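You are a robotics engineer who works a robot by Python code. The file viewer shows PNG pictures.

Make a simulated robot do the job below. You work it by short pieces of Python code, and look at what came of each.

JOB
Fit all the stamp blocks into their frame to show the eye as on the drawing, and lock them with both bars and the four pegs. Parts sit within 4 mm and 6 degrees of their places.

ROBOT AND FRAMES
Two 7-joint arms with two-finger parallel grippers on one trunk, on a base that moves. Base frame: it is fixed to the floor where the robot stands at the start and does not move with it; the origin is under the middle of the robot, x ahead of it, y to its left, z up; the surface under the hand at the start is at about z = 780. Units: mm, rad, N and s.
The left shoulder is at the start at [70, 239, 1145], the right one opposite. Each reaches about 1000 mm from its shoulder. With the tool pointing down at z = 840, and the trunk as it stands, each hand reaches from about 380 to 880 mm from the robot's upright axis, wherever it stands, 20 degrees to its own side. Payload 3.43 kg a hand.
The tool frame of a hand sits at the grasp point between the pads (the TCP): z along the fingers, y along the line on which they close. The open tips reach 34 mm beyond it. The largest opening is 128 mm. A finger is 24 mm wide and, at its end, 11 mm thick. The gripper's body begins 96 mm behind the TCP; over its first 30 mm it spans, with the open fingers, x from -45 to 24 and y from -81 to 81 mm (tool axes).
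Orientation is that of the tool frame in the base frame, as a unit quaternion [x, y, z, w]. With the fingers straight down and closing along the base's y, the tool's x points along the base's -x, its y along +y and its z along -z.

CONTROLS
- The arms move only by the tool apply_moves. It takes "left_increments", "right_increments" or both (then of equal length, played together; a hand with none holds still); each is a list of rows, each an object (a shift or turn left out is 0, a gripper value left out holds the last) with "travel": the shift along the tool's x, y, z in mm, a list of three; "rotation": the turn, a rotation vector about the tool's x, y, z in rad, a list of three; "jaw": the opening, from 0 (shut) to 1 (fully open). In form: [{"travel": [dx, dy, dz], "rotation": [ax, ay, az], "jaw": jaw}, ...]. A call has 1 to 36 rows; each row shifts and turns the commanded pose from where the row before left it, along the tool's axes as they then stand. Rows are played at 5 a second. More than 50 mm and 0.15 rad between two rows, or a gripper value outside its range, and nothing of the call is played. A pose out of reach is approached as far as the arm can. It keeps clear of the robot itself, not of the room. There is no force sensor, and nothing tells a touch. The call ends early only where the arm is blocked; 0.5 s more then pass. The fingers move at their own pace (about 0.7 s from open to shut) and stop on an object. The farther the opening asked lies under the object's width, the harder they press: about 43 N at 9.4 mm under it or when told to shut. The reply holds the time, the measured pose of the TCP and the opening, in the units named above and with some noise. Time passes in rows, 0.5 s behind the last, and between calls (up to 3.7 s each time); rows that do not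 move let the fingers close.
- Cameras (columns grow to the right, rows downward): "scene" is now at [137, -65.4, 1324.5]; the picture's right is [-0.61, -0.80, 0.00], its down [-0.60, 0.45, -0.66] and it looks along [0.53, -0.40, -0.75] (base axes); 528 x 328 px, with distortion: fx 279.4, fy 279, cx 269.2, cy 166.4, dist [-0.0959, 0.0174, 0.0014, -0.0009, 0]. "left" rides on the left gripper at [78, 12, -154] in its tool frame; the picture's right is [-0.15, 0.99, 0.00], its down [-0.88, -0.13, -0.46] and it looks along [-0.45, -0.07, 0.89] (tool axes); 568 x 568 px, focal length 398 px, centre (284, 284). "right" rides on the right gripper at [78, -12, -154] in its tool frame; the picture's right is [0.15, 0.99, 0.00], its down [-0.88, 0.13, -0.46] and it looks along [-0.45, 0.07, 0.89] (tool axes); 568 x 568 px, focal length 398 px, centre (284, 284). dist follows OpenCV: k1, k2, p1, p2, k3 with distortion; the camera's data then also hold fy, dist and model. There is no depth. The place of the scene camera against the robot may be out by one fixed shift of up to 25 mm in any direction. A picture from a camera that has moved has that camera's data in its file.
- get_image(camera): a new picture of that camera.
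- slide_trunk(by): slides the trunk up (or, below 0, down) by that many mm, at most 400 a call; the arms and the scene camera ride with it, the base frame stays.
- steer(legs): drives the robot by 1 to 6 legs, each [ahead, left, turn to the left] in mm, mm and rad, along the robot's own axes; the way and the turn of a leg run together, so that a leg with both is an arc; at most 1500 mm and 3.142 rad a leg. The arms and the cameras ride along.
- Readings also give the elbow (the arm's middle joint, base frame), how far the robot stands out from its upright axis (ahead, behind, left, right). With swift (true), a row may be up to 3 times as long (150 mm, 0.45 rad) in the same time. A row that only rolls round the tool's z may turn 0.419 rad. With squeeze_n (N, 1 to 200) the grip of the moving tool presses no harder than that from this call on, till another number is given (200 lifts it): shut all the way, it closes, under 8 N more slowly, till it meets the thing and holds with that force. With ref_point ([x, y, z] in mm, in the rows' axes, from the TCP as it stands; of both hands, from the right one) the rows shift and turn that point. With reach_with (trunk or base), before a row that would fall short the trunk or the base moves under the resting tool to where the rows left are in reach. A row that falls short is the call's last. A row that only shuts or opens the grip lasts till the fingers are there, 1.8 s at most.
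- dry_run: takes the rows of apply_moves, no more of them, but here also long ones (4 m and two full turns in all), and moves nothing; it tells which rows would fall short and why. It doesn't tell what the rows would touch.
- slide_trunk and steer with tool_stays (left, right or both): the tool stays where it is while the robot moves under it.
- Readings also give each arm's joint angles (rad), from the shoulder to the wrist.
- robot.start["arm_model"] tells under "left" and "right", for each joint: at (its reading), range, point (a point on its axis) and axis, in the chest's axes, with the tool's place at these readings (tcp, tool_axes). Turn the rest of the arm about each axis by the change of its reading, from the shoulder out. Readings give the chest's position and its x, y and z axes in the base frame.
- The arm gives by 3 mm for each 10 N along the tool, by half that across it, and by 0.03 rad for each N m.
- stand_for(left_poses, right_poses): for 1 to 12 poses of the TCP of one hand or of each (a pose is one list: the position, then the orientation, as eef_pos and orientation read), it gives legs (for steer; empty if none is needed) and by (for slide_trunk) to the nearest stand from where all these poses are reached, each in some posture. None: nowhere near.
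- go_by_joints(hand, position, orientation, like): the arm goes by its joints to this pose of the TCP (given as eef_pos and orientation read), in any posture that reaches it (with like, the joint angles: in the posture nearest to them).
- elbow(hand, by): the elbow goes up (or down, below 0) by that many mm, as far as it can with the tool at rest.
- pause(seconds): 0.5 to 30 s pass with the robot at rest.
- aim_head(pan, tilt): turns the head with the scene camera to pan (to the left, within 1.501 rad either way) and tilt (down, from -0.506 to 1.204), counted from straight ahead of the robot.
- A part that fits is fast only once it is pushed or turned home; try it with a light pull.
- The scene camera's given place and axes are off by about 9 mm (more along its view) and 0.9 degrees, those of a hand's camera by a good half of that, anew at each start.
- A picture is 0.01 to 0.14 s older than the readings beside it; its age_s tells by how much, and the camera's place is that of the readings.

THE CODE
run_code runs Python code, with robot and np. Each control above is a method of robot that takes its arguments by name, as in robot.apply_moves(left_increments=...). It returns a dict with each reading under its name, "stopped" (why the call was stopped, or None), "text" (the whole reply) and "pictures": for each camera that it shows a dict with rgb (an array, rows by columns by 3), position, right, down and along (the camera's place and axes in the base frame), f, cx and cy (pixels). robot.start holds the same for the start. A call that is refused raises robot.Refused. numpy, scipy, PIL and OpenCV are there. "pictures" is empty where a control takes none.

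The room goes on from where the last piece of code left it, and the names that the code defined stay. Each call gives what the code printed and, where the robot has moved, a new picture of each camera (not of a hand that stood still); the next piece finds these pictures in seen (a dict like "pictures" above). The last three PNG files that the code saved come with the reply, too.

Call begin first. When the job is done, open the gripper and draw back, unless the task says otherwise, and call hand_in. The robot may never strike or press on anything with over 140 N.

Request:
begin()

```text
The code runs in /workdir/runs/start0.
time: 0.0
left_eef_pos: [598.0, -40.5, 1042.7]
left_orientation: [0.0, 1.0, 0.001, -0.001]
left_gripper_width: 128.0
left_joint angles: [1.747, 0.168, -1.456, 1.496, -1.408, 1.724, -1.791]
left_elbow: [489.9, 276.0, 1225.3]
right_eef_pos: [399.7, -458.8, 1093.2]
right_orientation: [0.0, 1.0, 0.0, -0.001]
right_gripper_width: 127.8
right_joint angles: [-0.023, 1.972, 0.283, 2.135, -1.101, 1.559, -2.519]
right_elbow: [104.9, -631.0, 1321.2]
trunk travel left (down, up): [-625.0, 315.0]
robot x, y, heading: [0.7, -1.2, -0.002]
stands out: [645.0, 299.0, 345.0, 719.0]
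chest position: [4.9, -2.8, 1144.4]
chest axes: [[1.0, 0.0, -0.0035], [0.0, 1.0, 0.0019], [0.0035, -0.0019, 1.0]]
head pan, tilt: [-0.651, 0.843]
at 0 s; pictures: scene, right, left
```

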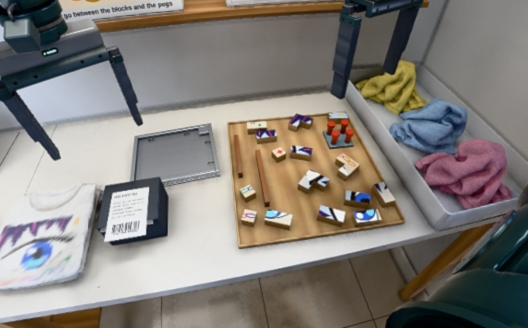

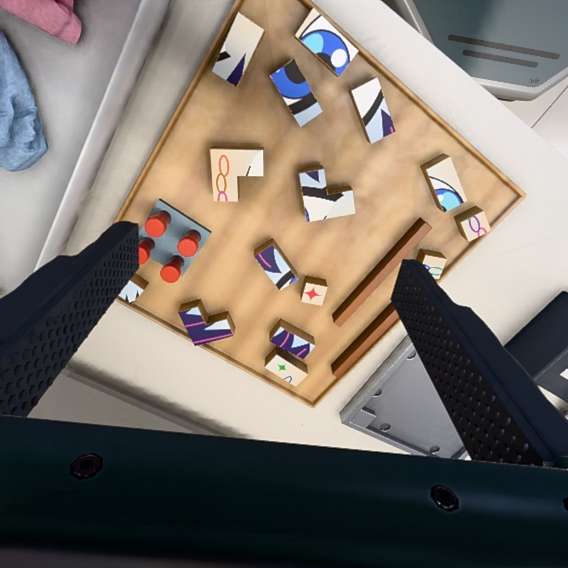

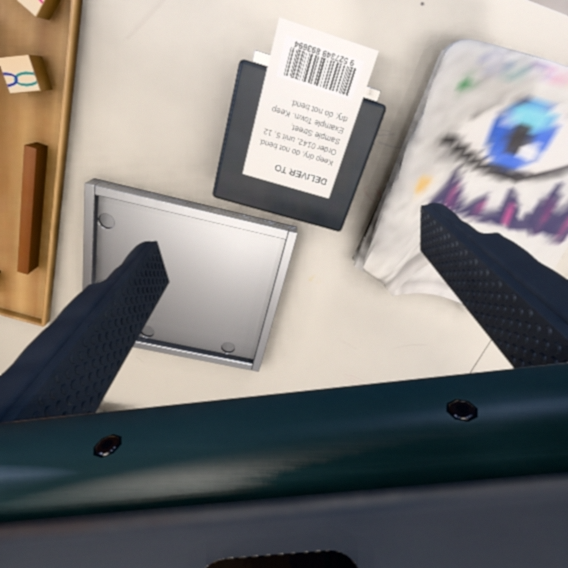

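```python
import time
from PIL import Image
import cv2
s=robot.start
print([k for k in s])
for c,p in s['pictures'].items():
    print(c,{k:(v if k!='rgb' else v.shape) for k,v in p.items()})
print(s['arm_model'])
r=robot.aim_head(pan=-0.45,tilt=0.25)
print(r['text'])
```

```text
['stopped', 'text', 'time', 'left_eef_pos', 'left_orientation', 'left_gripper_width', 'left_joint angles', 'left_elbow', 'right_eef_pos', 'right_orientation', 'right_gripper_width', 'right_joint angles', 'right_elbow', 'trunk travel left (down, up)', 'robot x, y, heading', 'stands out', 'chest position', 'chest axes', 'head pan, tilt', 'pictures', 'arm_model']
scene {'position': array([ 137. ,  -65.4, 1324.5]), 'right': array([-6.065e-01, -7.951e-01,  6.000e-04]), 'down': array([-0.596 ,  0.4541, -0.6622]), 'along': array([ 0.5263, -0.402 , -0.7493]), 'f': 279.4, 'cx': 269.2, 'cy': 166.4, 'fy': 279.0, 'dist': array([-0.0959,  0.0174,  0.0014, -0.0009,  0.    ]), 'model': 'radial', 'age_s': 0.022, 'rgb': (328, 528, 3)}
right {'position': array([ 322.5, -472. , 1245.2]), 'right': array([-0.147 ,  0.9891,  0.0025]), 'down': array([0.881 , 0.1298, 0.4549]), 'along': array([ 0.4496,  0.069 , -0.8906]), 'f': 397.8, 'cx': 284.0, 'cy': 284.0, 'age_s': 0.03, 'rgb': (568, 568, 3)}
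left {'position': array([ 521.6,  -28.5, 1196. ]), 'right': array([1.475e-01, 9.890e-01, 7.000e-04]), 'down': array([ 0.8806, -0.1317,  0.4553]), 'along': array([ 0.4504, -0.0665, -0.8903]), 'f': 397.8, 'cx': 284.0, 'cy': 284.0, 'age_s': 0.032, 'rgb': (568, 568, 3)}
{'left': {'at': [1.74673, 0.16738, -1.4556, 1.4954, -1.40883, 1.72491, -1.79106], 'range': [[-1.15192, 2.96706], [-0.40143, 2.56563], [-2.56563, 2.56563], [0.03491, 2.51327], [-2.86234, 2.86234], [-2.00713, 2.00713], [-3.00197, 3.00197]], 'point': [[66.0, 165.5, 0.3], [66.0, 241.6, 0.1], [190.7, 263.1, 22.7], [486.3, 281.2, 80.1], [540.7, 185.2, 102.4], [589.9, -35.4, 138.4], [590.2, -35.6, 83.4]], 'axis': [[0.0, -1.0, 0.0019], [-0.1785, 0.0019, 0.9839], [-0.9702, -0.167, -0.1757], [0.1962, -0.1152, -0.9738], [-0.215, 0.9638, -0.1574], [0.9758, 0.2185, 0.005], [-0.0058, 0.0028, 1.0]], 'slides': [False, False, False, False, False, False, False], 'tcp': [591.3, -36.1, -97.6], 'tool_axes': [[-1.0, -0.0001, -0.0058], [0.0, 1.0, -0.0028], [0.0058, -0.0028, -1.0]]}, 'right': {'at': [-0.02304, 1.97152, 0.28239, 2.13419, -1.10043, 1.5591, -2.51903], 'range': [[-1.15192, 2.96706], [-0.40143, 2.56563], [-2.56563, 2.56563], [0.03491, 2.51327], [-2.86234, 2.86234], [-2.00713, 2.00713], [-3.00197, 3.00197]], 'point': [[66.0, -161.1, 0.9], [66.0, -237.3, 1.0], [67.0, -355.5, 51.4], [100.8, -627.9, 176.6], [205.3, -588.5, 190.7], [391.2, -454.9, 188.7], [391.5, -455.0, 133.7]], 'axis': [[0.0, -1.0, 0.0019], [-0.9998, 0.0, 0.0196], [0.0076, -0.9201, 0.3917], [-0.2613, 0.3763, 0.8889], [0.812, 0.5836, -0.0084], [-0.5836, 0.812, -0.0054], [0.0059, -0.0025, -1.0]], 'slides': [False, False, False, False, False, False, False], 'tcp': [392.6, -455.5, -47.3], 'tool_axes': [[-1.0, -0.0006, -0.0059], [-0.0006, 1.0, -0.0025], [0.0059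, -0.0025, -1.0]]}}
time: 1.4
left_eef_pos: [597.6, -40.4, 1042.7]
left_orientation: [0.0, 1.0, 0.001, -0.001]
left_gripper_width: 128.0
left_joint angles: [1.747, 0.168, -1.456, 1.496, -1.408, 1.726, -1.791]
left_elbow: [492.0, 278.9, 1222.7]
right_eef_pos: [399.4, -458.7, 1093.0]
right_orientation: [0.0, 1.0, 0.0, -0.001]
right_gripper_width: 127.8
right_joint angles: [-0.023, 1.97, 0.283, 2.135, -1.1, 1.56, -2.519]
right_elbow: [105.9, -627.2, 1320.5]
trunk travel left (down, up): [-625.0, 315.0]
robot x, y, heading: [0.7, -1.2, -0.002]
stands out: [645.0, 299.0, 345.0, 719.0]
chest position: [4.9, -2.8, 1144.4]
chest axes: [[1.0, 0.0, -0.0035], [0.0, 1.0, 0.0019], [0.0035, -0.0019, 1.0]]
head pan, tilt: [-0.45, 0.25]
at 1 s; pictures: scene
```

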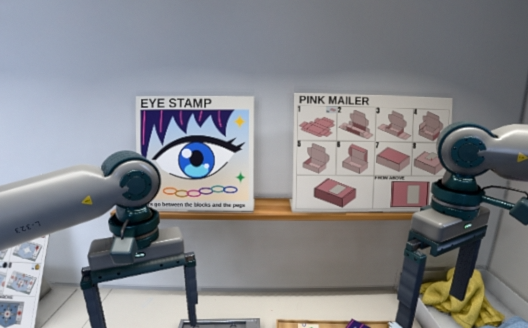

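```python
from scipy.spatial.transform import Rotation as Rot
import os, pickle
S={'r':r}
def save(img,name,scale=1,crop=None):
    if isinstance(img,dict): img=img['rgb']
    img=np.asarray(img)
    if crop is not None:
        x0,y0,x1,y1=[int(v) for v in crop]; img=img[max(0,y0):y1,max(0,x0):x1]
    if scale!=1: img=cv2.resize(img,None,fx=scale,fy=scale,interpolation=cv2.INTER_CUBIC)
    Image.fromarray(img.astype(np.uint8)).save(name)
def upd(r):
    S['r']=r
    if r.get('stopped'): print('STOPPED',r['stopped'])
    return r
def pose(h):
    r=S['r']; return np.array(r[h+'_eef_pos'],float),Rot.from_quat(r[h+'_orientation'])
def ray(p,u,v):
    x=(u-p['cx'])/p['f']; y=(v-p['cy'])/p.get('fy',p['f'])
    if 'dist' in p and p['dist'] is not None:
        K=np.array([[p['f'],0,p['cx']],[0,p.get('fy',p['f']),p['cy']],[0,0,1]])
        x,y=cv2.undistortPoints(np.array([[[u,v]]],float),K,np.array(p['dist']))[0,0]
    d=np.array(p['along'])+x*np.array(p['right'])+y*np.array(p['down'])
    return np.array(p['position'],float),d/np.linalg.norm(d)
def hit(p,u,v,z):
    o,d=ray(p,u,v); return o+d*(z-o[2])/d[2]
def tri(obs):
    A=np.zeros((3,3));b=np.zeros(3)
    for p,u,v in obs:
        o,d=ray(p,u,v);M=np.eye(3)-np.outer(d,d);A+=M;b+=M@o
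    X=np.linalg.solve(A,b)
    e=[np.linalg.norm(np.cross(X-ray(*o)[0],ray(*o)[1])) for o in obs]
    return X,e
sc1=seen['scene']
save(sc1,'a.png',5,(120,80,270,230))
p0=robot.start['pictures']
save(p0['scene'],'b.png',4,(120,100,420,260))
save(p0['right'],'c.png',2.5,(100,0,540,440))
print(hit(p0['right'],313,405,785),hit(p0['right'],523,195,785),hit(p0['right'],116,290,785))
for uv in [(86,182),(296,228),(258,369),(84,325)]: print(hit(p0['left'],*uv,795))
```

```text
[ 755.04726142 -361.49318724  785.        ] [ 398.74933779 -177.44565984  785.        ] [ 595.54753779 -652.35794386  785.        ]
[ 581.78185961 -237.47751523  795.        ]
[660.62770886 -36.11599494 795.        ]
[ 839.60601752 -109.0386063   795.        ]
[ 743.55383317 -302.87924175  795.        ]
at 1 s; pictures: a.png, b.png, c.png
```

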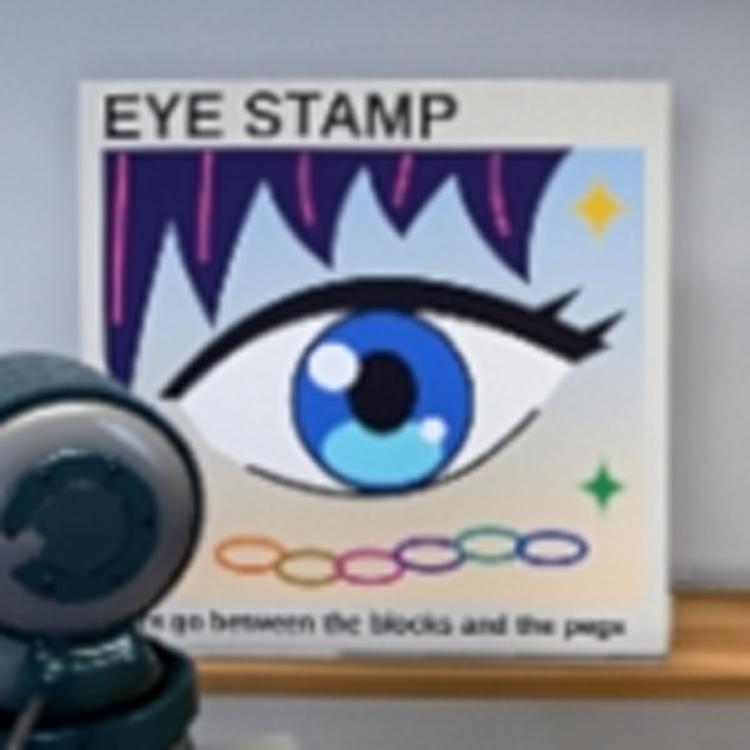

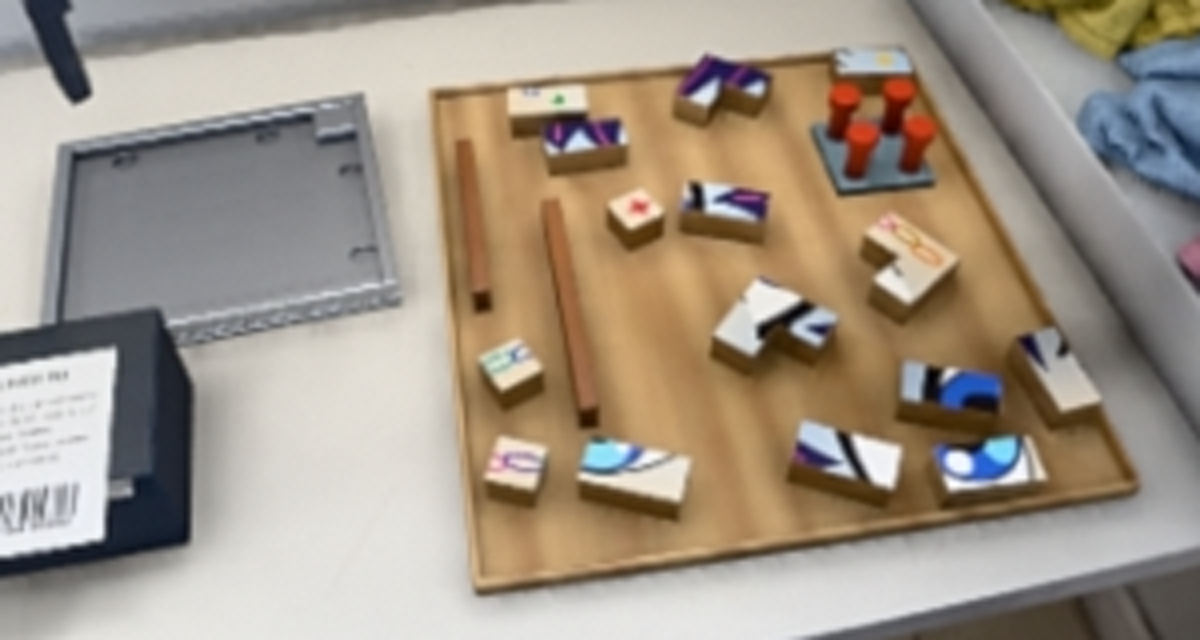

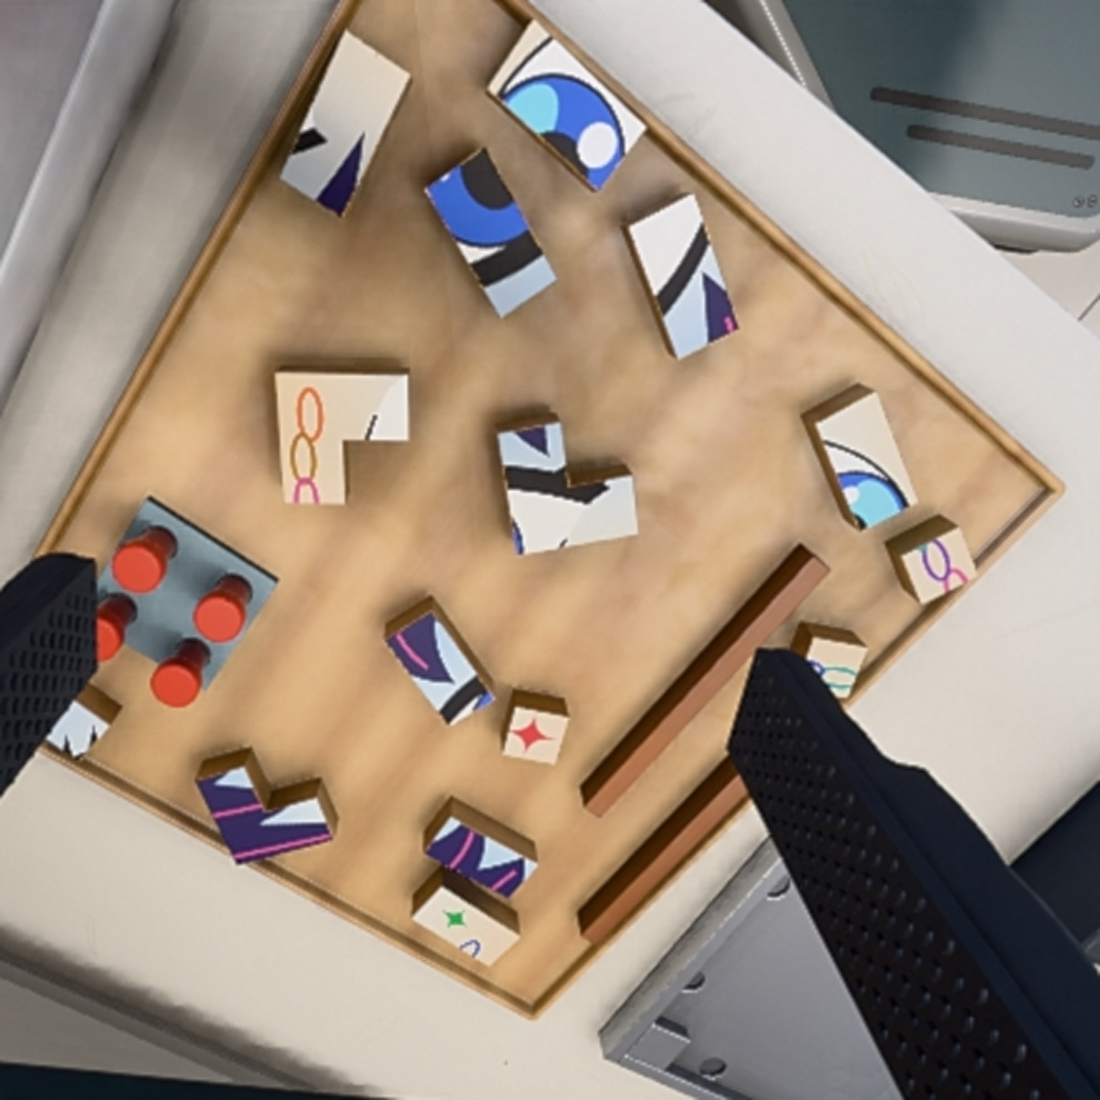

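```python
np.set_printoptions(precision=2,suppress=True,linewidth=160)
print(tri([(p0['scene'],184,11),(sc1,254,211)]))
for uv in [(0,318),(200,288),(430,234),(0,132),(200,102),(330,85)]: print(uv,hit(p0['scene'],*uv,780))
print('base?',[hit(p0['right'],u,v,300) for u,v in [(440,75),(530,100),(400,0)]])
def rows_to(h,P,R,jaw=None,step=40,astep=0.13,start=None,nmin=1):
    p,Rc=start if start is not None else pose(h)
    P=np.array(P,float)
    rv=(Rc.inv()*R).as_rotvec()
    n=max(nmin,int(np.ceil(max(np.linalg.norm(P-p)/step,np.linalg.norm(rv)/astep))))
    rows=[];d=(P-p)/n
    for i in range(n):
        row={'travel':[float(x) for x in Rc.inv().apply(d)],'rotation':[float(x) for x in rv/n]}
        if jaw is not None: row['jaw']=float(jaw)
        rows.append(row); Rc=Rc*Rot.from_rotvec(rv/n)
    return rows
def down(yaw,tilt=0):
    # yaw 0: tool x along -X ; tilt>0 : fingers lean towards -x_tool (forward)
    return Rot.from_euler('z',yaw)*Rot.from_quat([0,1,0,0])*Rot.from_euler('y',-tilt)
print(down(0,0.5).as_matrix())
print(robot.dry_run(left_increments=rows_to('left',[600,-100,1100],down(-0.45,1.0)))['text'])
```

```text
(array([ 811.62, -325.01, 1093.1 ]), [np.float64(2.281179734187177), np.float64(2.2811797341871833)])
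(0, 318) [524.09 277.25 780.  ]
(200, 288) [353.02 -64.63 780.  ]
(430, 234) [ 145.12 -519.77  780.  ]
(0, 132) [1164.71  241.47  780.  ]
(200, 102) [ 885.31 -348.3   780.  ]
(330, 85) [ 697.   -766.36  780.  ]
base? [array([ 263.11, -146.48,  300.  ]), array([280.54,  61.54, 300.  ]), array([ 149.56, -265.97,  300.  ])]
[[-0.88  0.    0.48]
 [ 0.    1.    0.  ]
 [-0.48  0.   -0.88]]
every row is in reach
at 1 s; pictures: scene
```

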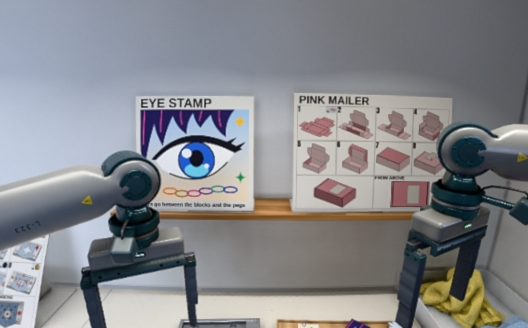

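```python
TH=-0.444
nT=np.array([np.cos(TH),np.sin(TH),0]); lT=np.array([-np.sin(TH),np.cos(TH),0])
def T(d,l,z): return nT*d+lT*l+np.array([0,0,z])
def toT(P): P=np.asarray(P); return np.stack([P@nT,P@lT,P[...,2]],-1)
for D in (850,900,950):
    for uv in [(195,155),(254,211),(270,215)]:
        o,d=ray(sc1,*uv); X=o+d*(D-o@nT)/(d@nT); print(D,uv,toT(X))
print(toT(pose('left')[0]),toT(pose('right')[0]))
LOG=[]
def play(h,rows,**kw):
    r=None
    for i in range(0,len(rows),36):
        r=upd(robot.apply_moves(**{h+'_increments':rows[i:i+36]},**kw))
        if r.get('stopped'): break
    return r
def move(h,P,R=None,jaw=None,step=40,astep=0.13,check=True,nmin=1,**kw):
    if R is None: R=pose(h)[1]
    rows=rows_to(h,P,R,jaw,step,astep,nmin=nmin)
    if check:
        t=robot.dry_run(**{h+'_increments':rows[:36]})['text']
        if not t.startswith('every row is in reach'):
            print('DRY:',t); raise RuntimeError('unreachable')
    r=play(h,rows,**kw)
    p,Rc=pose(h)
    e=np.array(P)-p; ea=(R*Rc.inv()).as_rotvec()
    if np.linalg.norm(e)>3 or np.linalg.norm(ea)>0.02: print('move err',e,ea)
    return r
move('left',T(640,170,1130),down(TH,0.9))
print(S['r']['text'])
```

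```text
850 (195, 155) [ 850.    199.44 1251.17]
850 (254, 211) [ 850.     56.19 1102.46]
850 (270, 215) [ 850.     14.77 1091.1 ]
900 (195, 155) [ 900.    212.81 1240.37]
900 (254, 211) [ 900.     58.85 1080.55]
900 (270, 215) [ 900.     14.35 1068.34]
950 (195, 155) [ 950.    226.18 1229.58]
950 (254, 211) [ 950.     61.52 1058.65]
950 (270, 215) [ 950.     13.92 1045.59]
[ 557.01  220.22 1042.7 ] [ 557.71 -242.66 1093.  ]
time: 4.3
left_eef_pos: [650.2, -120.0, 1131.0]
left_orientation: [0.197, 0.878, -0.096, 0.426]
left_gripper_width: 128.0
left_joint angles: [1.824, 0.215, -1.496, 1.871, -2.164, 1.335, -1.822]
left_elbow: [480.5, 299.3, 1250.5]
right_eef_pos: [399.3, -458.6, 1093.1]
right_orientation: [0.0, 1.0, 0.0, -0.001]
right_gripper_width: 127.8
right_joint angles: [-0.024, 1.97, 0.283, 2.135, -1.1, 1.559, -2.519]
right_elbow: [105.9, -627.2, 1320.5]
left joints allow a turn about the tool's z of: [2.094, -5.585]
trunk travel left (down, up): [-625.0, 315.0]
robot x, y, heading: [0.7, -1.2, -0.002]
stands out: [713.0, 299.0, 356.0, 719.0]
chest position: [4.6, -2.7, 1144.4]
chest axes: [[1.0, 0.0, -0.0032], [0.0, 1.0, 0.0018], [0.0032, -0.0018, 1.0]]
head pan, tilt: [-0.449, 0.25]
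at 4 s; pictures: scene, left
```

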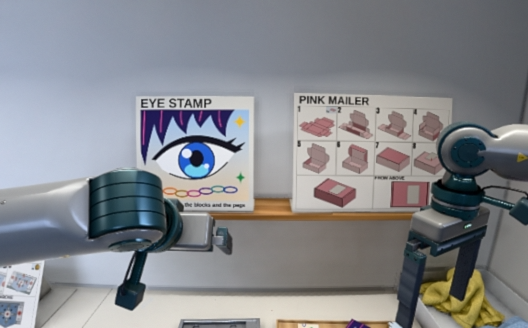

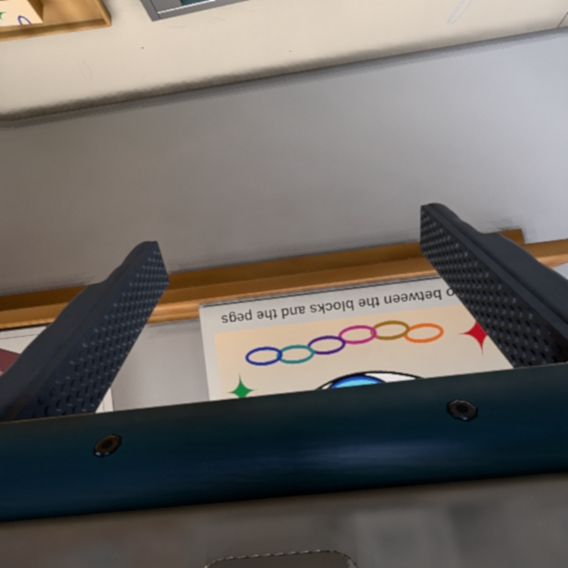

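```python
dl1=seen['left']
print(toT(dl1['position']))
print(toT(tri([(dl1,200,305),(sc1,254,211)])[0]))
move('left',T(660,215,1280),down(TH,1.4))
dl2=seen['left'] if False else S['r']['pictures']
print(dl2.keys())
```

```text
[ 469.18  182.31 1165.  ]
[ 885.74   59.85 1089.56]
move err [-2.44  2.85  0.2 ] [ 0.   -0.01  0.  ]
dict_keys([])
at 6 s; pictures: scene, left
```

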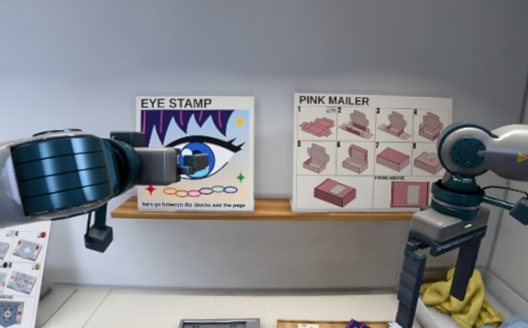

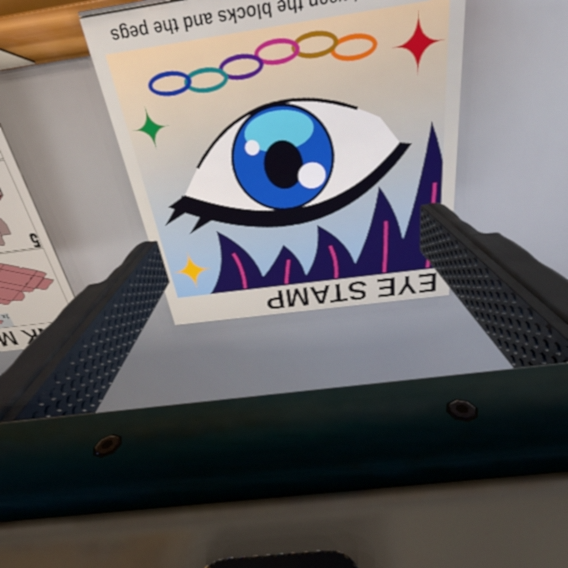

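```python
dl2=seen['left']
def img(c):
    r=robot.get_image(camera=c); 
    if 'left_eef_pos' in r: S['r']=r
    return r['pictures'][c]
move('left',T(650,225,1235),down(TH,1.25))
dl3=img('left')
print(S['r'].keys())
save(dl3,'a.png',2,(60,0,520,400))
```

```text
dict_keys(['stopped', 'text', 'time', 'left_eef_pos', 'left_orientation', 'left_gripper_width', 'left_joint angles', 'left_elbow', 'right_eef_pos', 'right_orientation', 'right_gripper_width', 'right_joint angles', 'right_elbow', "left joints allow a turn about the tool's z of", 'trunk travel left (down, up)', 'robot x, y, heading', 'stands out', 'chest position', 'chest axes', 'head pan, tilt', 'pictures'])
at 7 s; pictures: scene, left, a.png
```

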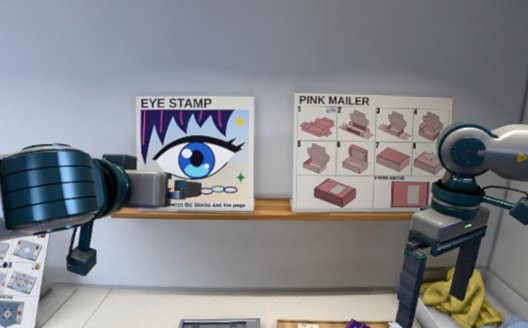

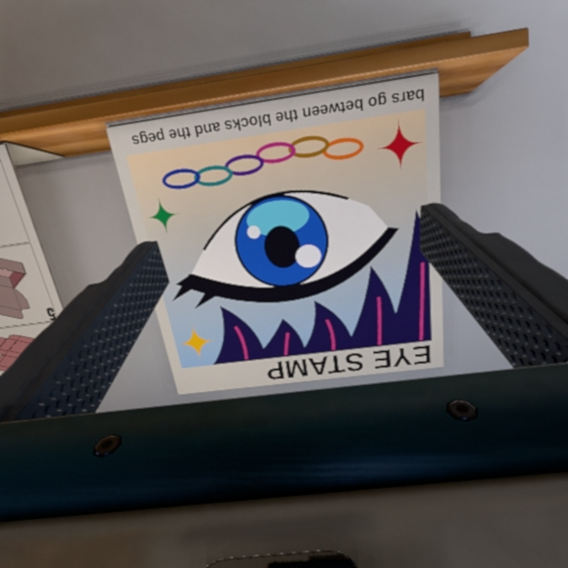

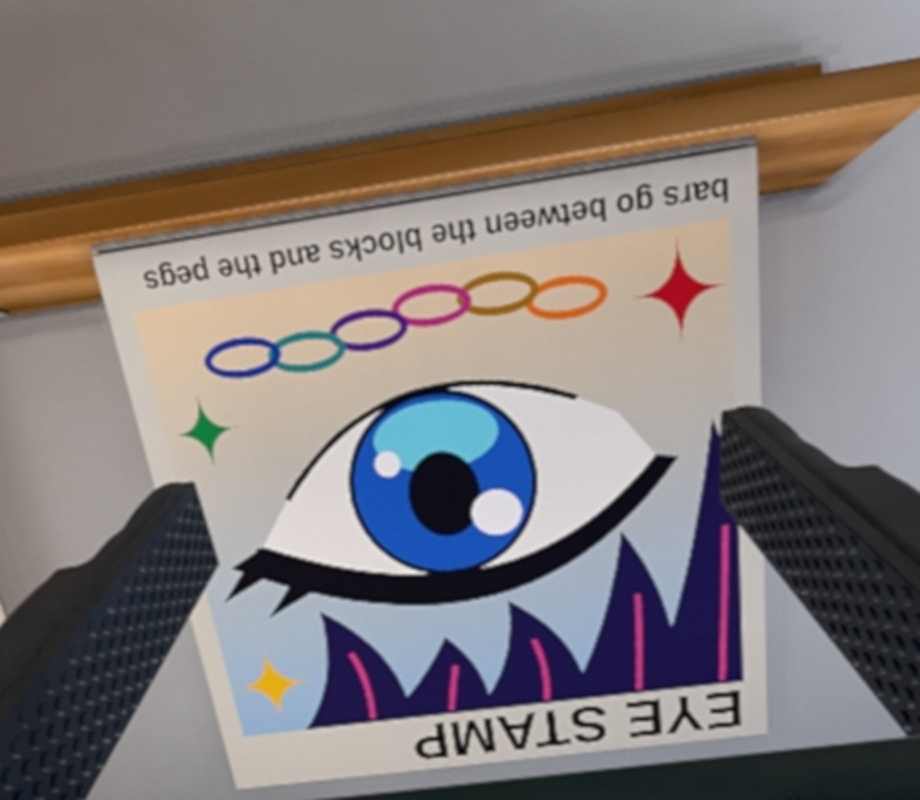

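```python
src=np.array([[743,679],[243,735],[134,312],[731,218]],np.float32)/2+np.array([60,0],np.float32)-0.25
Hd=cv2.getPerspectiveTransform(src,np.array([[0,0],[900,0],[900,750],[0,750]],np.float32))
DRAW=cv2.warpPerspective(dl3['rgb'],Hd,(900,750),flags=cv2.INTER_CUBIC)
g=DRAW.copy()
for i in range(1,6): cv2.line(g,(150*i,0),(150*i,750),(255,0,0),1)
for i in range(1,5): cv2.line(g,(0,150*i),(900,150*i),(255,0,0),1)
save(g,'draw.png')
print('shelf corner',toT(tri([(dl3,528,45),(seen['scene'],111,212)])[0]),toT(tri([(dl3,528,29),(seen['scene'],112,218)])[0]))
print('card',toT(tri([(dl3,107,124),(dl1,200,305),(dl2,80,14)])[0]))
move('left',T(560,150,1100),down(TH,0.3))
move('left',T(670,150,930),down(TH,-0.2))
robot.aim_head(pan=-0.45,tilt=0.8)
```

```text
shelf corner [ 908.22  476.58 1071.81] [ 878.79  459.56 1067.16]
card [ 855.66   71.82 1096.15]
move err [0.87 2.15 2.4 ] [ 0. -0. -0.]
at 12 s; pictures: scene, left, draw.png
```

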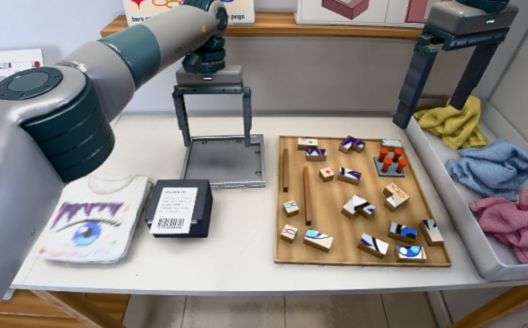

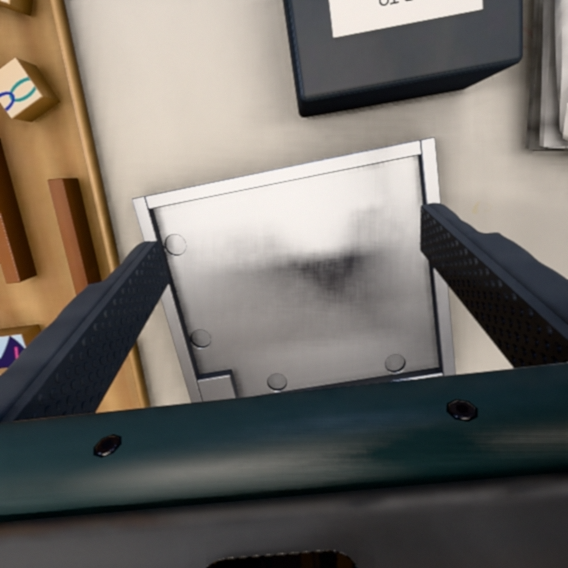

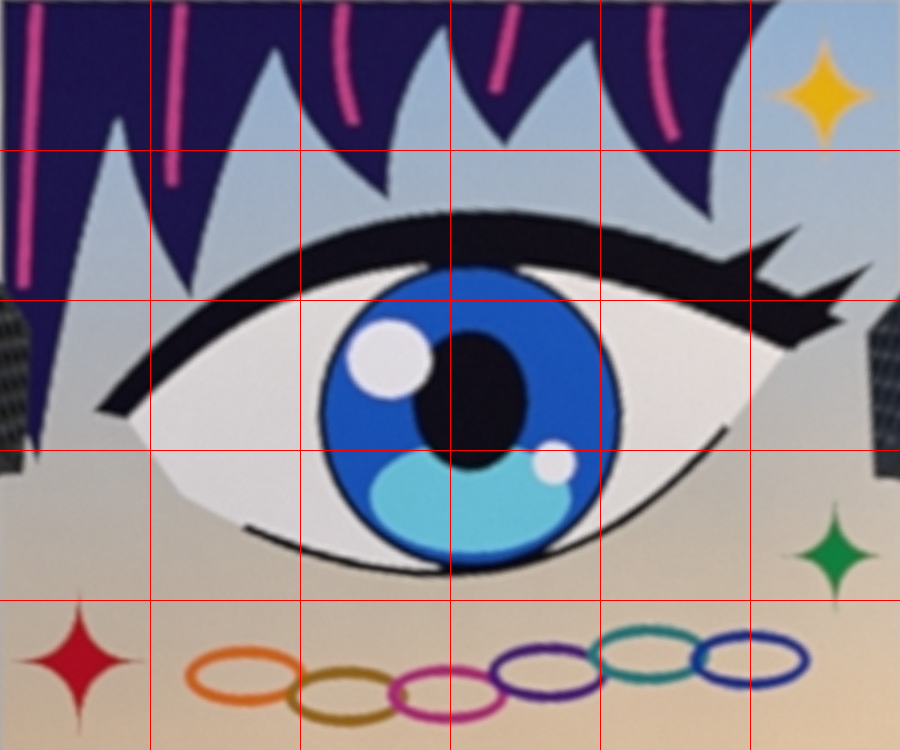

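```python
def snap(h):
    p=dict(img(h)); P,R=pose(h); p['tcp']=P; p['Rt']=R; p['hand']=h; return p
VL=[]
for (d,l,z,yaw,t) in [(700,150,940,0,0.0),(690,130,900,0,-0.05),(690,110,900,-0.6,0.0),(690,140,900,0.6,0.0)]:
    move('left',T(d,l,z),down(TH+yaw,t)); upd(robot.pause(seconds=0.5)); VL.append(snap('left')); print(S['r']['left_joint angles'])
p=VL[0]
Rc=np.array([p['right'],p['down'],p['along']]).T
print(p['Rt'].inv().apply(p['position']-p['tcp']),p['Rt'].inv().as_matrix()@Rc)
save(np.vstack([np.hstack([VL[0]['rgb'][:420],VL[1]['rgb'][:420]]),np.hstack([VL[2]['rgb'][:420],VL[3]['rgb'][:420]])]),'a.png',1.3)
```

```text
[1.641, -0.262, -1.611, 0.703, -1.485, 1.58, -2.62]
[1.585, -0.307, -1.632, 0.663, -1.489, 1.58, -2.616]
DRY: left hand would fall short: row 5 (row 5: joint 7 at its end (1 is at the shoulder); short by 4.0 mm and 0.122 rad; another posture of the arm reaches the last pose; with reach_with the robot looks for a place from which the rows are in reach)
Traceback (most recent call last):
  File "code8", line 6, in <module>
    move('left',T(d,l,z),down(TH+yaw,t)); upd(robot.pause(seconds=0.5)); VL.append(snap('left')); print(S['r']['left_joint angles'])
    ~~~~^^^^^^^^^^^^^^^^^^^^^^^^^^^^^^^^
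  File "code4", line 23, in move
    print('DRY:',t); raise RuntimeError('unreachable')
                     ^^^^^^^^^^^^^^^^^^^^^^^^^^^^^^^^^
RuntimeError: unreachable
at 16 s; pictures: scene, left
```

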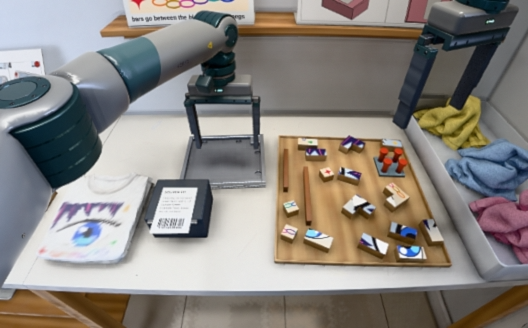

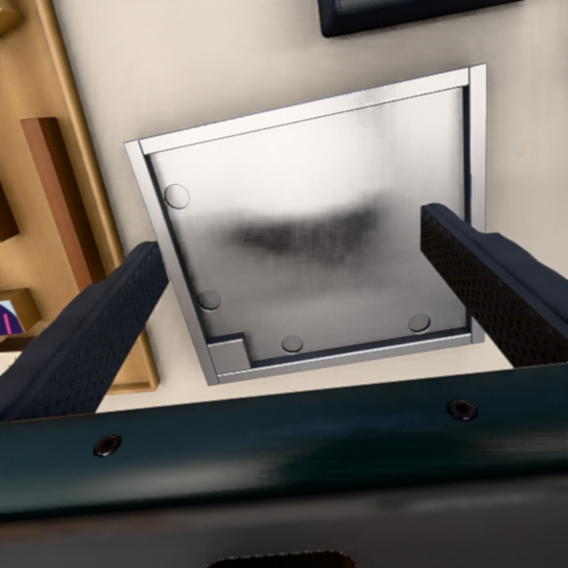

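```python
for (d,l,z,yaw,t) in [(690,150,900,0.7,0.0),(690,150,900,1.57,0.0),(680,150,900,2.4,0.0),(680,150,900,3.14,0.0)]:
    move('left',T(d,l,z),down(TH+yaw,t)); upd(robot.pause(seconds=0.5)); VL.append(snap('left')); print(S['r']['left_joint angles'])
p=VL[0]
Rc=np.array([p['right'],p['down'],p['along']]).T
print(p['Rt'].inv().apply(p['position']-p['tcp']),p['Rt'].inv().as_matrix()@Rc)
save(np.vstack([np.hstack([VL[2]['rgb'][:420],VL[3]['rgb'][:420]]),np.hstack([VL[4]['rgb'][:420],VL[5]['rgb'][:420]])]),'a.png',1.3)
```

```text
move err [ 3.53 -0.54 -1.4 ] [0. 0. 0.]
[1.593, -0.218, -1.644, 0.819, -1.501, 1.524, -1.854]
[1.593, -0.234, -1.658, 0.778, -1.489, 1.52, -1.007]
[1.606, -0.195, -1.674, 0.88, -1.477, 1.508, -0.113]
[1.613, -0.194, -1.688, 0.881, -1.464, 1.492, 0.627]
[  78.94   11.44 -152.4 ] [[-0.15 -0.88 -0.45]
 [ 0.99 -0.13 -0.07]
 [ 0.   -0.46  0.89]]
at 26 s; pictures: scene, left, a.png
```

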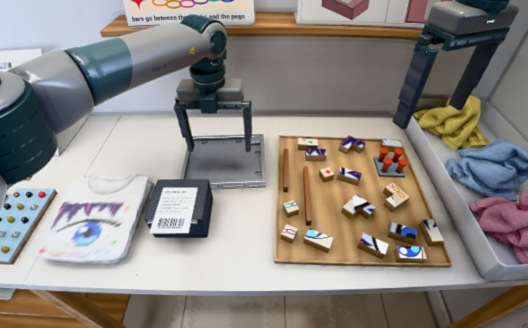

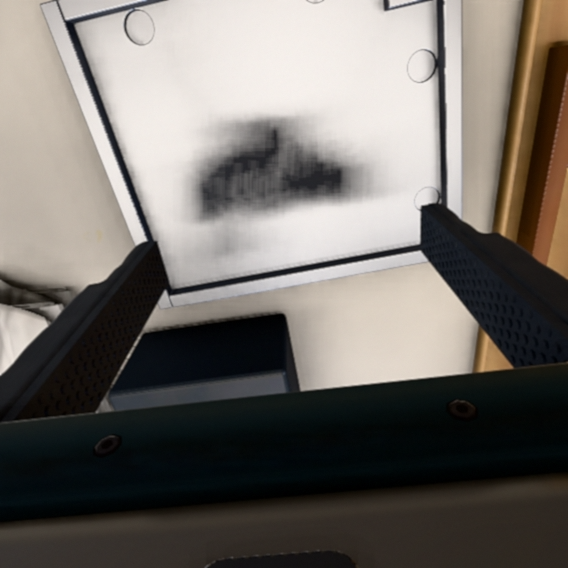

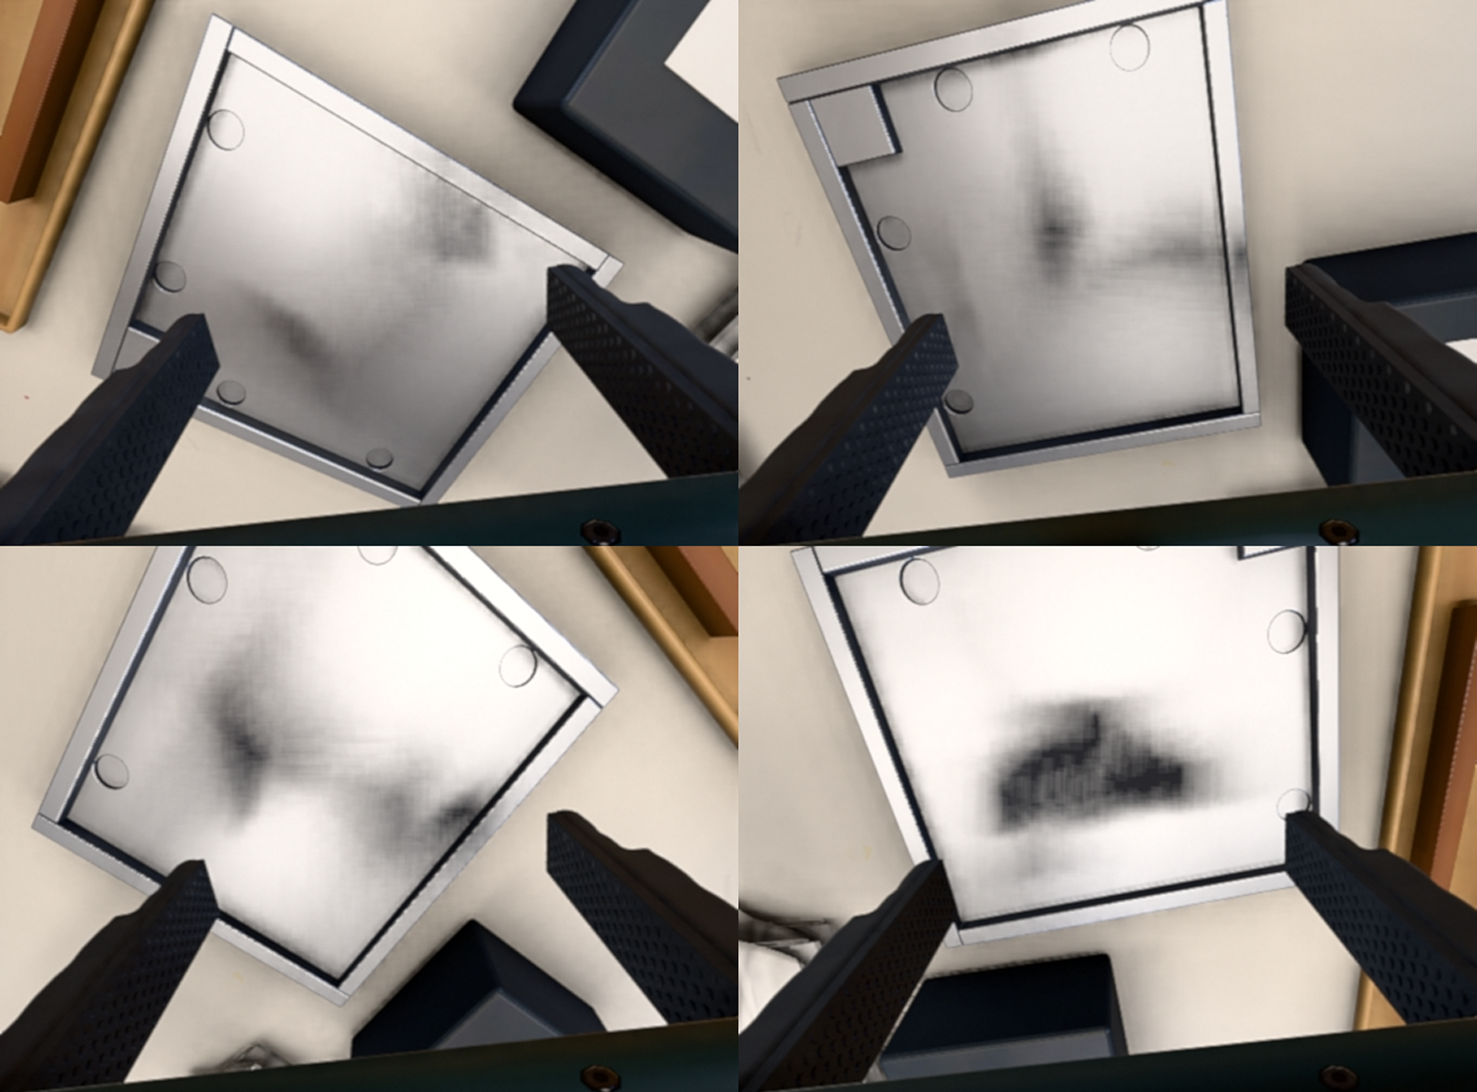

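```python
move('left',T(520,420,1080),down(TH+1.57))
VR=[]
for (d,l,z,yaw,t) in [(560,-170,960,0,0.0),(560,-170,930,-0.8,0.0),(620,-170,920,-1.57,0.0),(650,-170,920,-2.36,0.0),(660,-170,920,-3.14,0.0),(640,-170,920,-3.93,0.0),(620,-170,920,-4.6,0.0)]:
    # go via steps so that the yaw goes the right way round
    move('right',T(d,l,z),down(TH+yaw,t)); upd(robot.pause(seconds=0.6)); VR.append(snap('right')); print(S['r']['right_joint angles'],toT(np.array(S['r']['right_elbow'])))
save(np.vstack([np.hstack([VR[i]['rgb'][:440] for i in (0,1,2)]),np.hstack([VR[i]['rgb'][:440] for i in (3,4,5)])]),'a.png',1)
```

```text
move err [-0.21 -4.09 -0.2 ] [ 0. -0.  0.]
[-0.459, 2.124, 0.297, 2.265, -1.312, 1.093, -1.859] [ 438.72 -454.62 1343.2 ]
[-0.506, 2.19, 0.216, 2.271, -1.344, 0.96, -1.042] [ 451.38 -431.88 1356.2 ]
[-0.578, 2.29, 0.178, 2.086, -1.218, 0.867, -0.454] [ 468.76 -394.38 1370.4 ]
[-0.614, 2.358, 0.141, 1.983, -1.101, 0.82, 0.197] [ 478.4  -370.64 1372.6 ]
[-0.641, 2.328, 0.187, 1.95, -1.117, 0.86, 0.976] [ 479.9 -373.8 1365.9]
move err [-3.38 -0.43 -0.5 ] [-0.01  0.    0.  ]
[-0.602, 2.351, 0.143, 2.009, -1.117, 0.822, 1.792] [ 476.7  -372.66 1376.7 ]
move err [ 2.96 -0.74  0.1 ] [ 0. -0.  0.]
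[-0.564, 2.356, 0.108, 2.087, -1.159, 0.791, 2.531] [ 466.87 -374.35 1386.4 ]
at 47 s; pictures: scene, right, left, a.png
```

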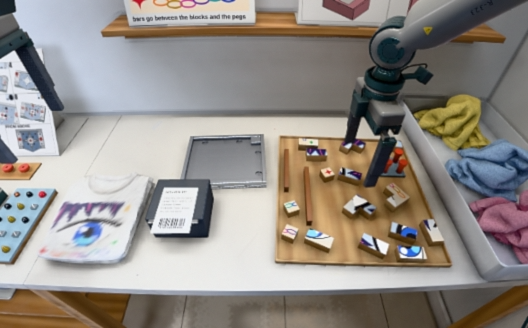

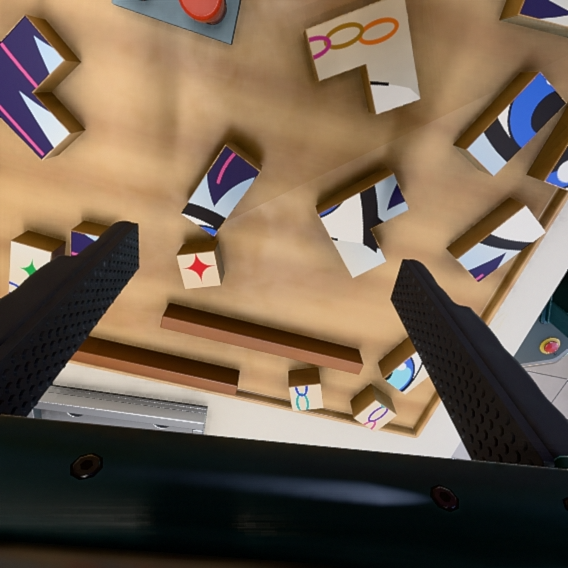

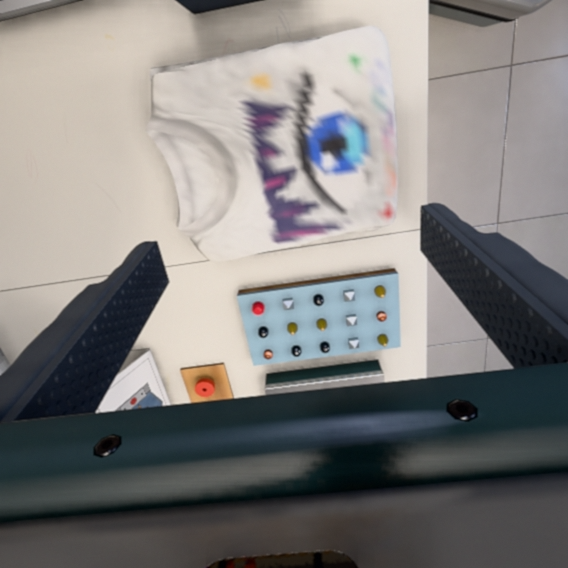

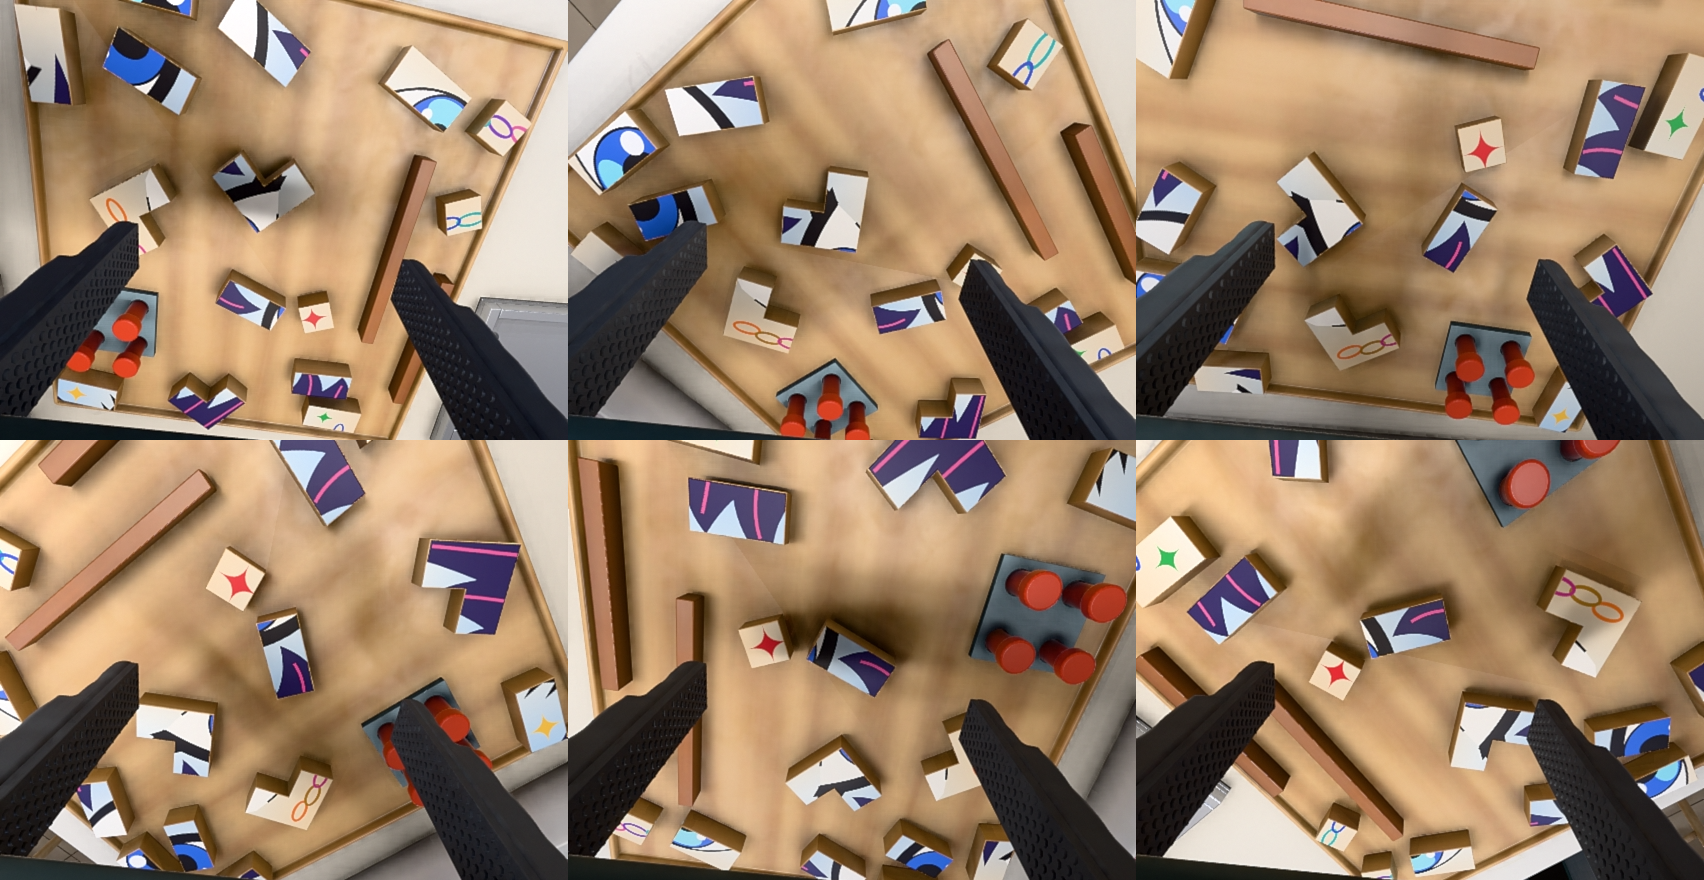

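```python
def tl(yaw,t=0,roll=0): return down(TH+yaw,t)*Rot.from_euler('x',roll)
for (d,l,z,yaw,t,ro) in [(600,-170,930,-4.2,-0.45,0),(560,-170,930,-3.14,-0.4,0),(560,-170,900,-3.14,0.2,0),(620,-170,920,-2.4,0,0.4),(620,-170,920,-1.57,0,-0.35),(640,-170,920,-1.57,-0.45,0),(680,-170,920,-0.6,-0.45,0),(680,-150,900,0,-0.1,0),(520,-170,930,0,-0.3,0),(500,-100,900,0,0,0),(500,-250,900,0,0,0)]:
    try: move('right',T(d,l,z),tl(yaw,t,ro))
    except RuntimeError: continue
    e0=T(d,l,z)-pose('right')[0]
    upd(robot.pause(seconds=0.6)); VR.append(snap('right')); print(e0,T(d,l,z)-pose('right')[0],S['r']['right_joint angles'])
def sheet(V,name,nc=3,hh=440,scale=1):
    ims=[(v['rgb'] if isinstance(v,dict) else v)[:hh] for v in V]
    while len(ims)%nc: ims.append(np.zeros_like(ims[0]))
    save(np.vstack([np.hstack(ims[i:i+nc]) for i in range(0,len(ims),nc)]),name,scale)
sheet(VR[7:],'a.png',4,scale=0.75)
```

```text
[-1.5   0.35 -0.9 ] [-1.5   0.45 -0.6 ] [-0.714, 2.447, 0.363, 2.26, -1.592, 1.185, 2.721]
DRY: right hand would fall short: row 8, 9 (row 8: joint 4 at its end (1 is at the shoulder); short by 5.0 mm and 0.105 rad; the last pose is in reach with the trunk moved by -100.0 mm; with reach_with the robot looks for a place from which the rows are in reach)
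[1.18 0.03 0.9 ] [1.18 0.03 0.9 ] [-0.745, 2.072, 0.45, 2.126, -1.222, 1.155, 1.161]
[ 0.06  0.26 -1.1 ] [ 0.06  0.26 -0.9 ] [-0.838, 1.92, 0.623, 1.866, -0.998, 1.21, 0.073]
[-0.24 -0.24  1.8 ] [-0.24 -0.24  2.2 ] [-0.747, 1.95, 0.565, 2.334, -1.888, 1.201, -0.003]
[ 0.32  0.77 -2.2 ] [-0.48  0.37 -0.6 ] [-0.745, 1.752, 0.606, 1.988, -1.22, 1.025, -0.716]
[0.44 1.39 0.1 ] [0.34 1.29 0.  ] [-0.955, 2.119, 0.583, 1.541, -0.761, 1.299, -1.963]
[-0.47 -1.85 -0.4 ] [-0.47 -1.85 -0.4 ] [-0.901, 2.206, 0.553, 1.791, -1.168, 1.129, -2.161]
[1.36 2.21 1.2 ] [1.16 1.81 1.  ] [-0.681, 2.037, 0.475, 2.187, -1.117, 1.26, -1.96]
[-1.14 -0.08 -1.  ] [-1.44 -0.28 -0.9 ] [-0.787, 2.248, 0.529, 2.421, -1.525, 0.983, -1.429]
[-0.77 -2.44  0.2 ] [-0.77 -2.14  0.  ] [-0.304, 1.503, 0.337, 2.442, -1.593, 1.637, -1.85]
at 71 s; pictures: scene, right, a.png
```

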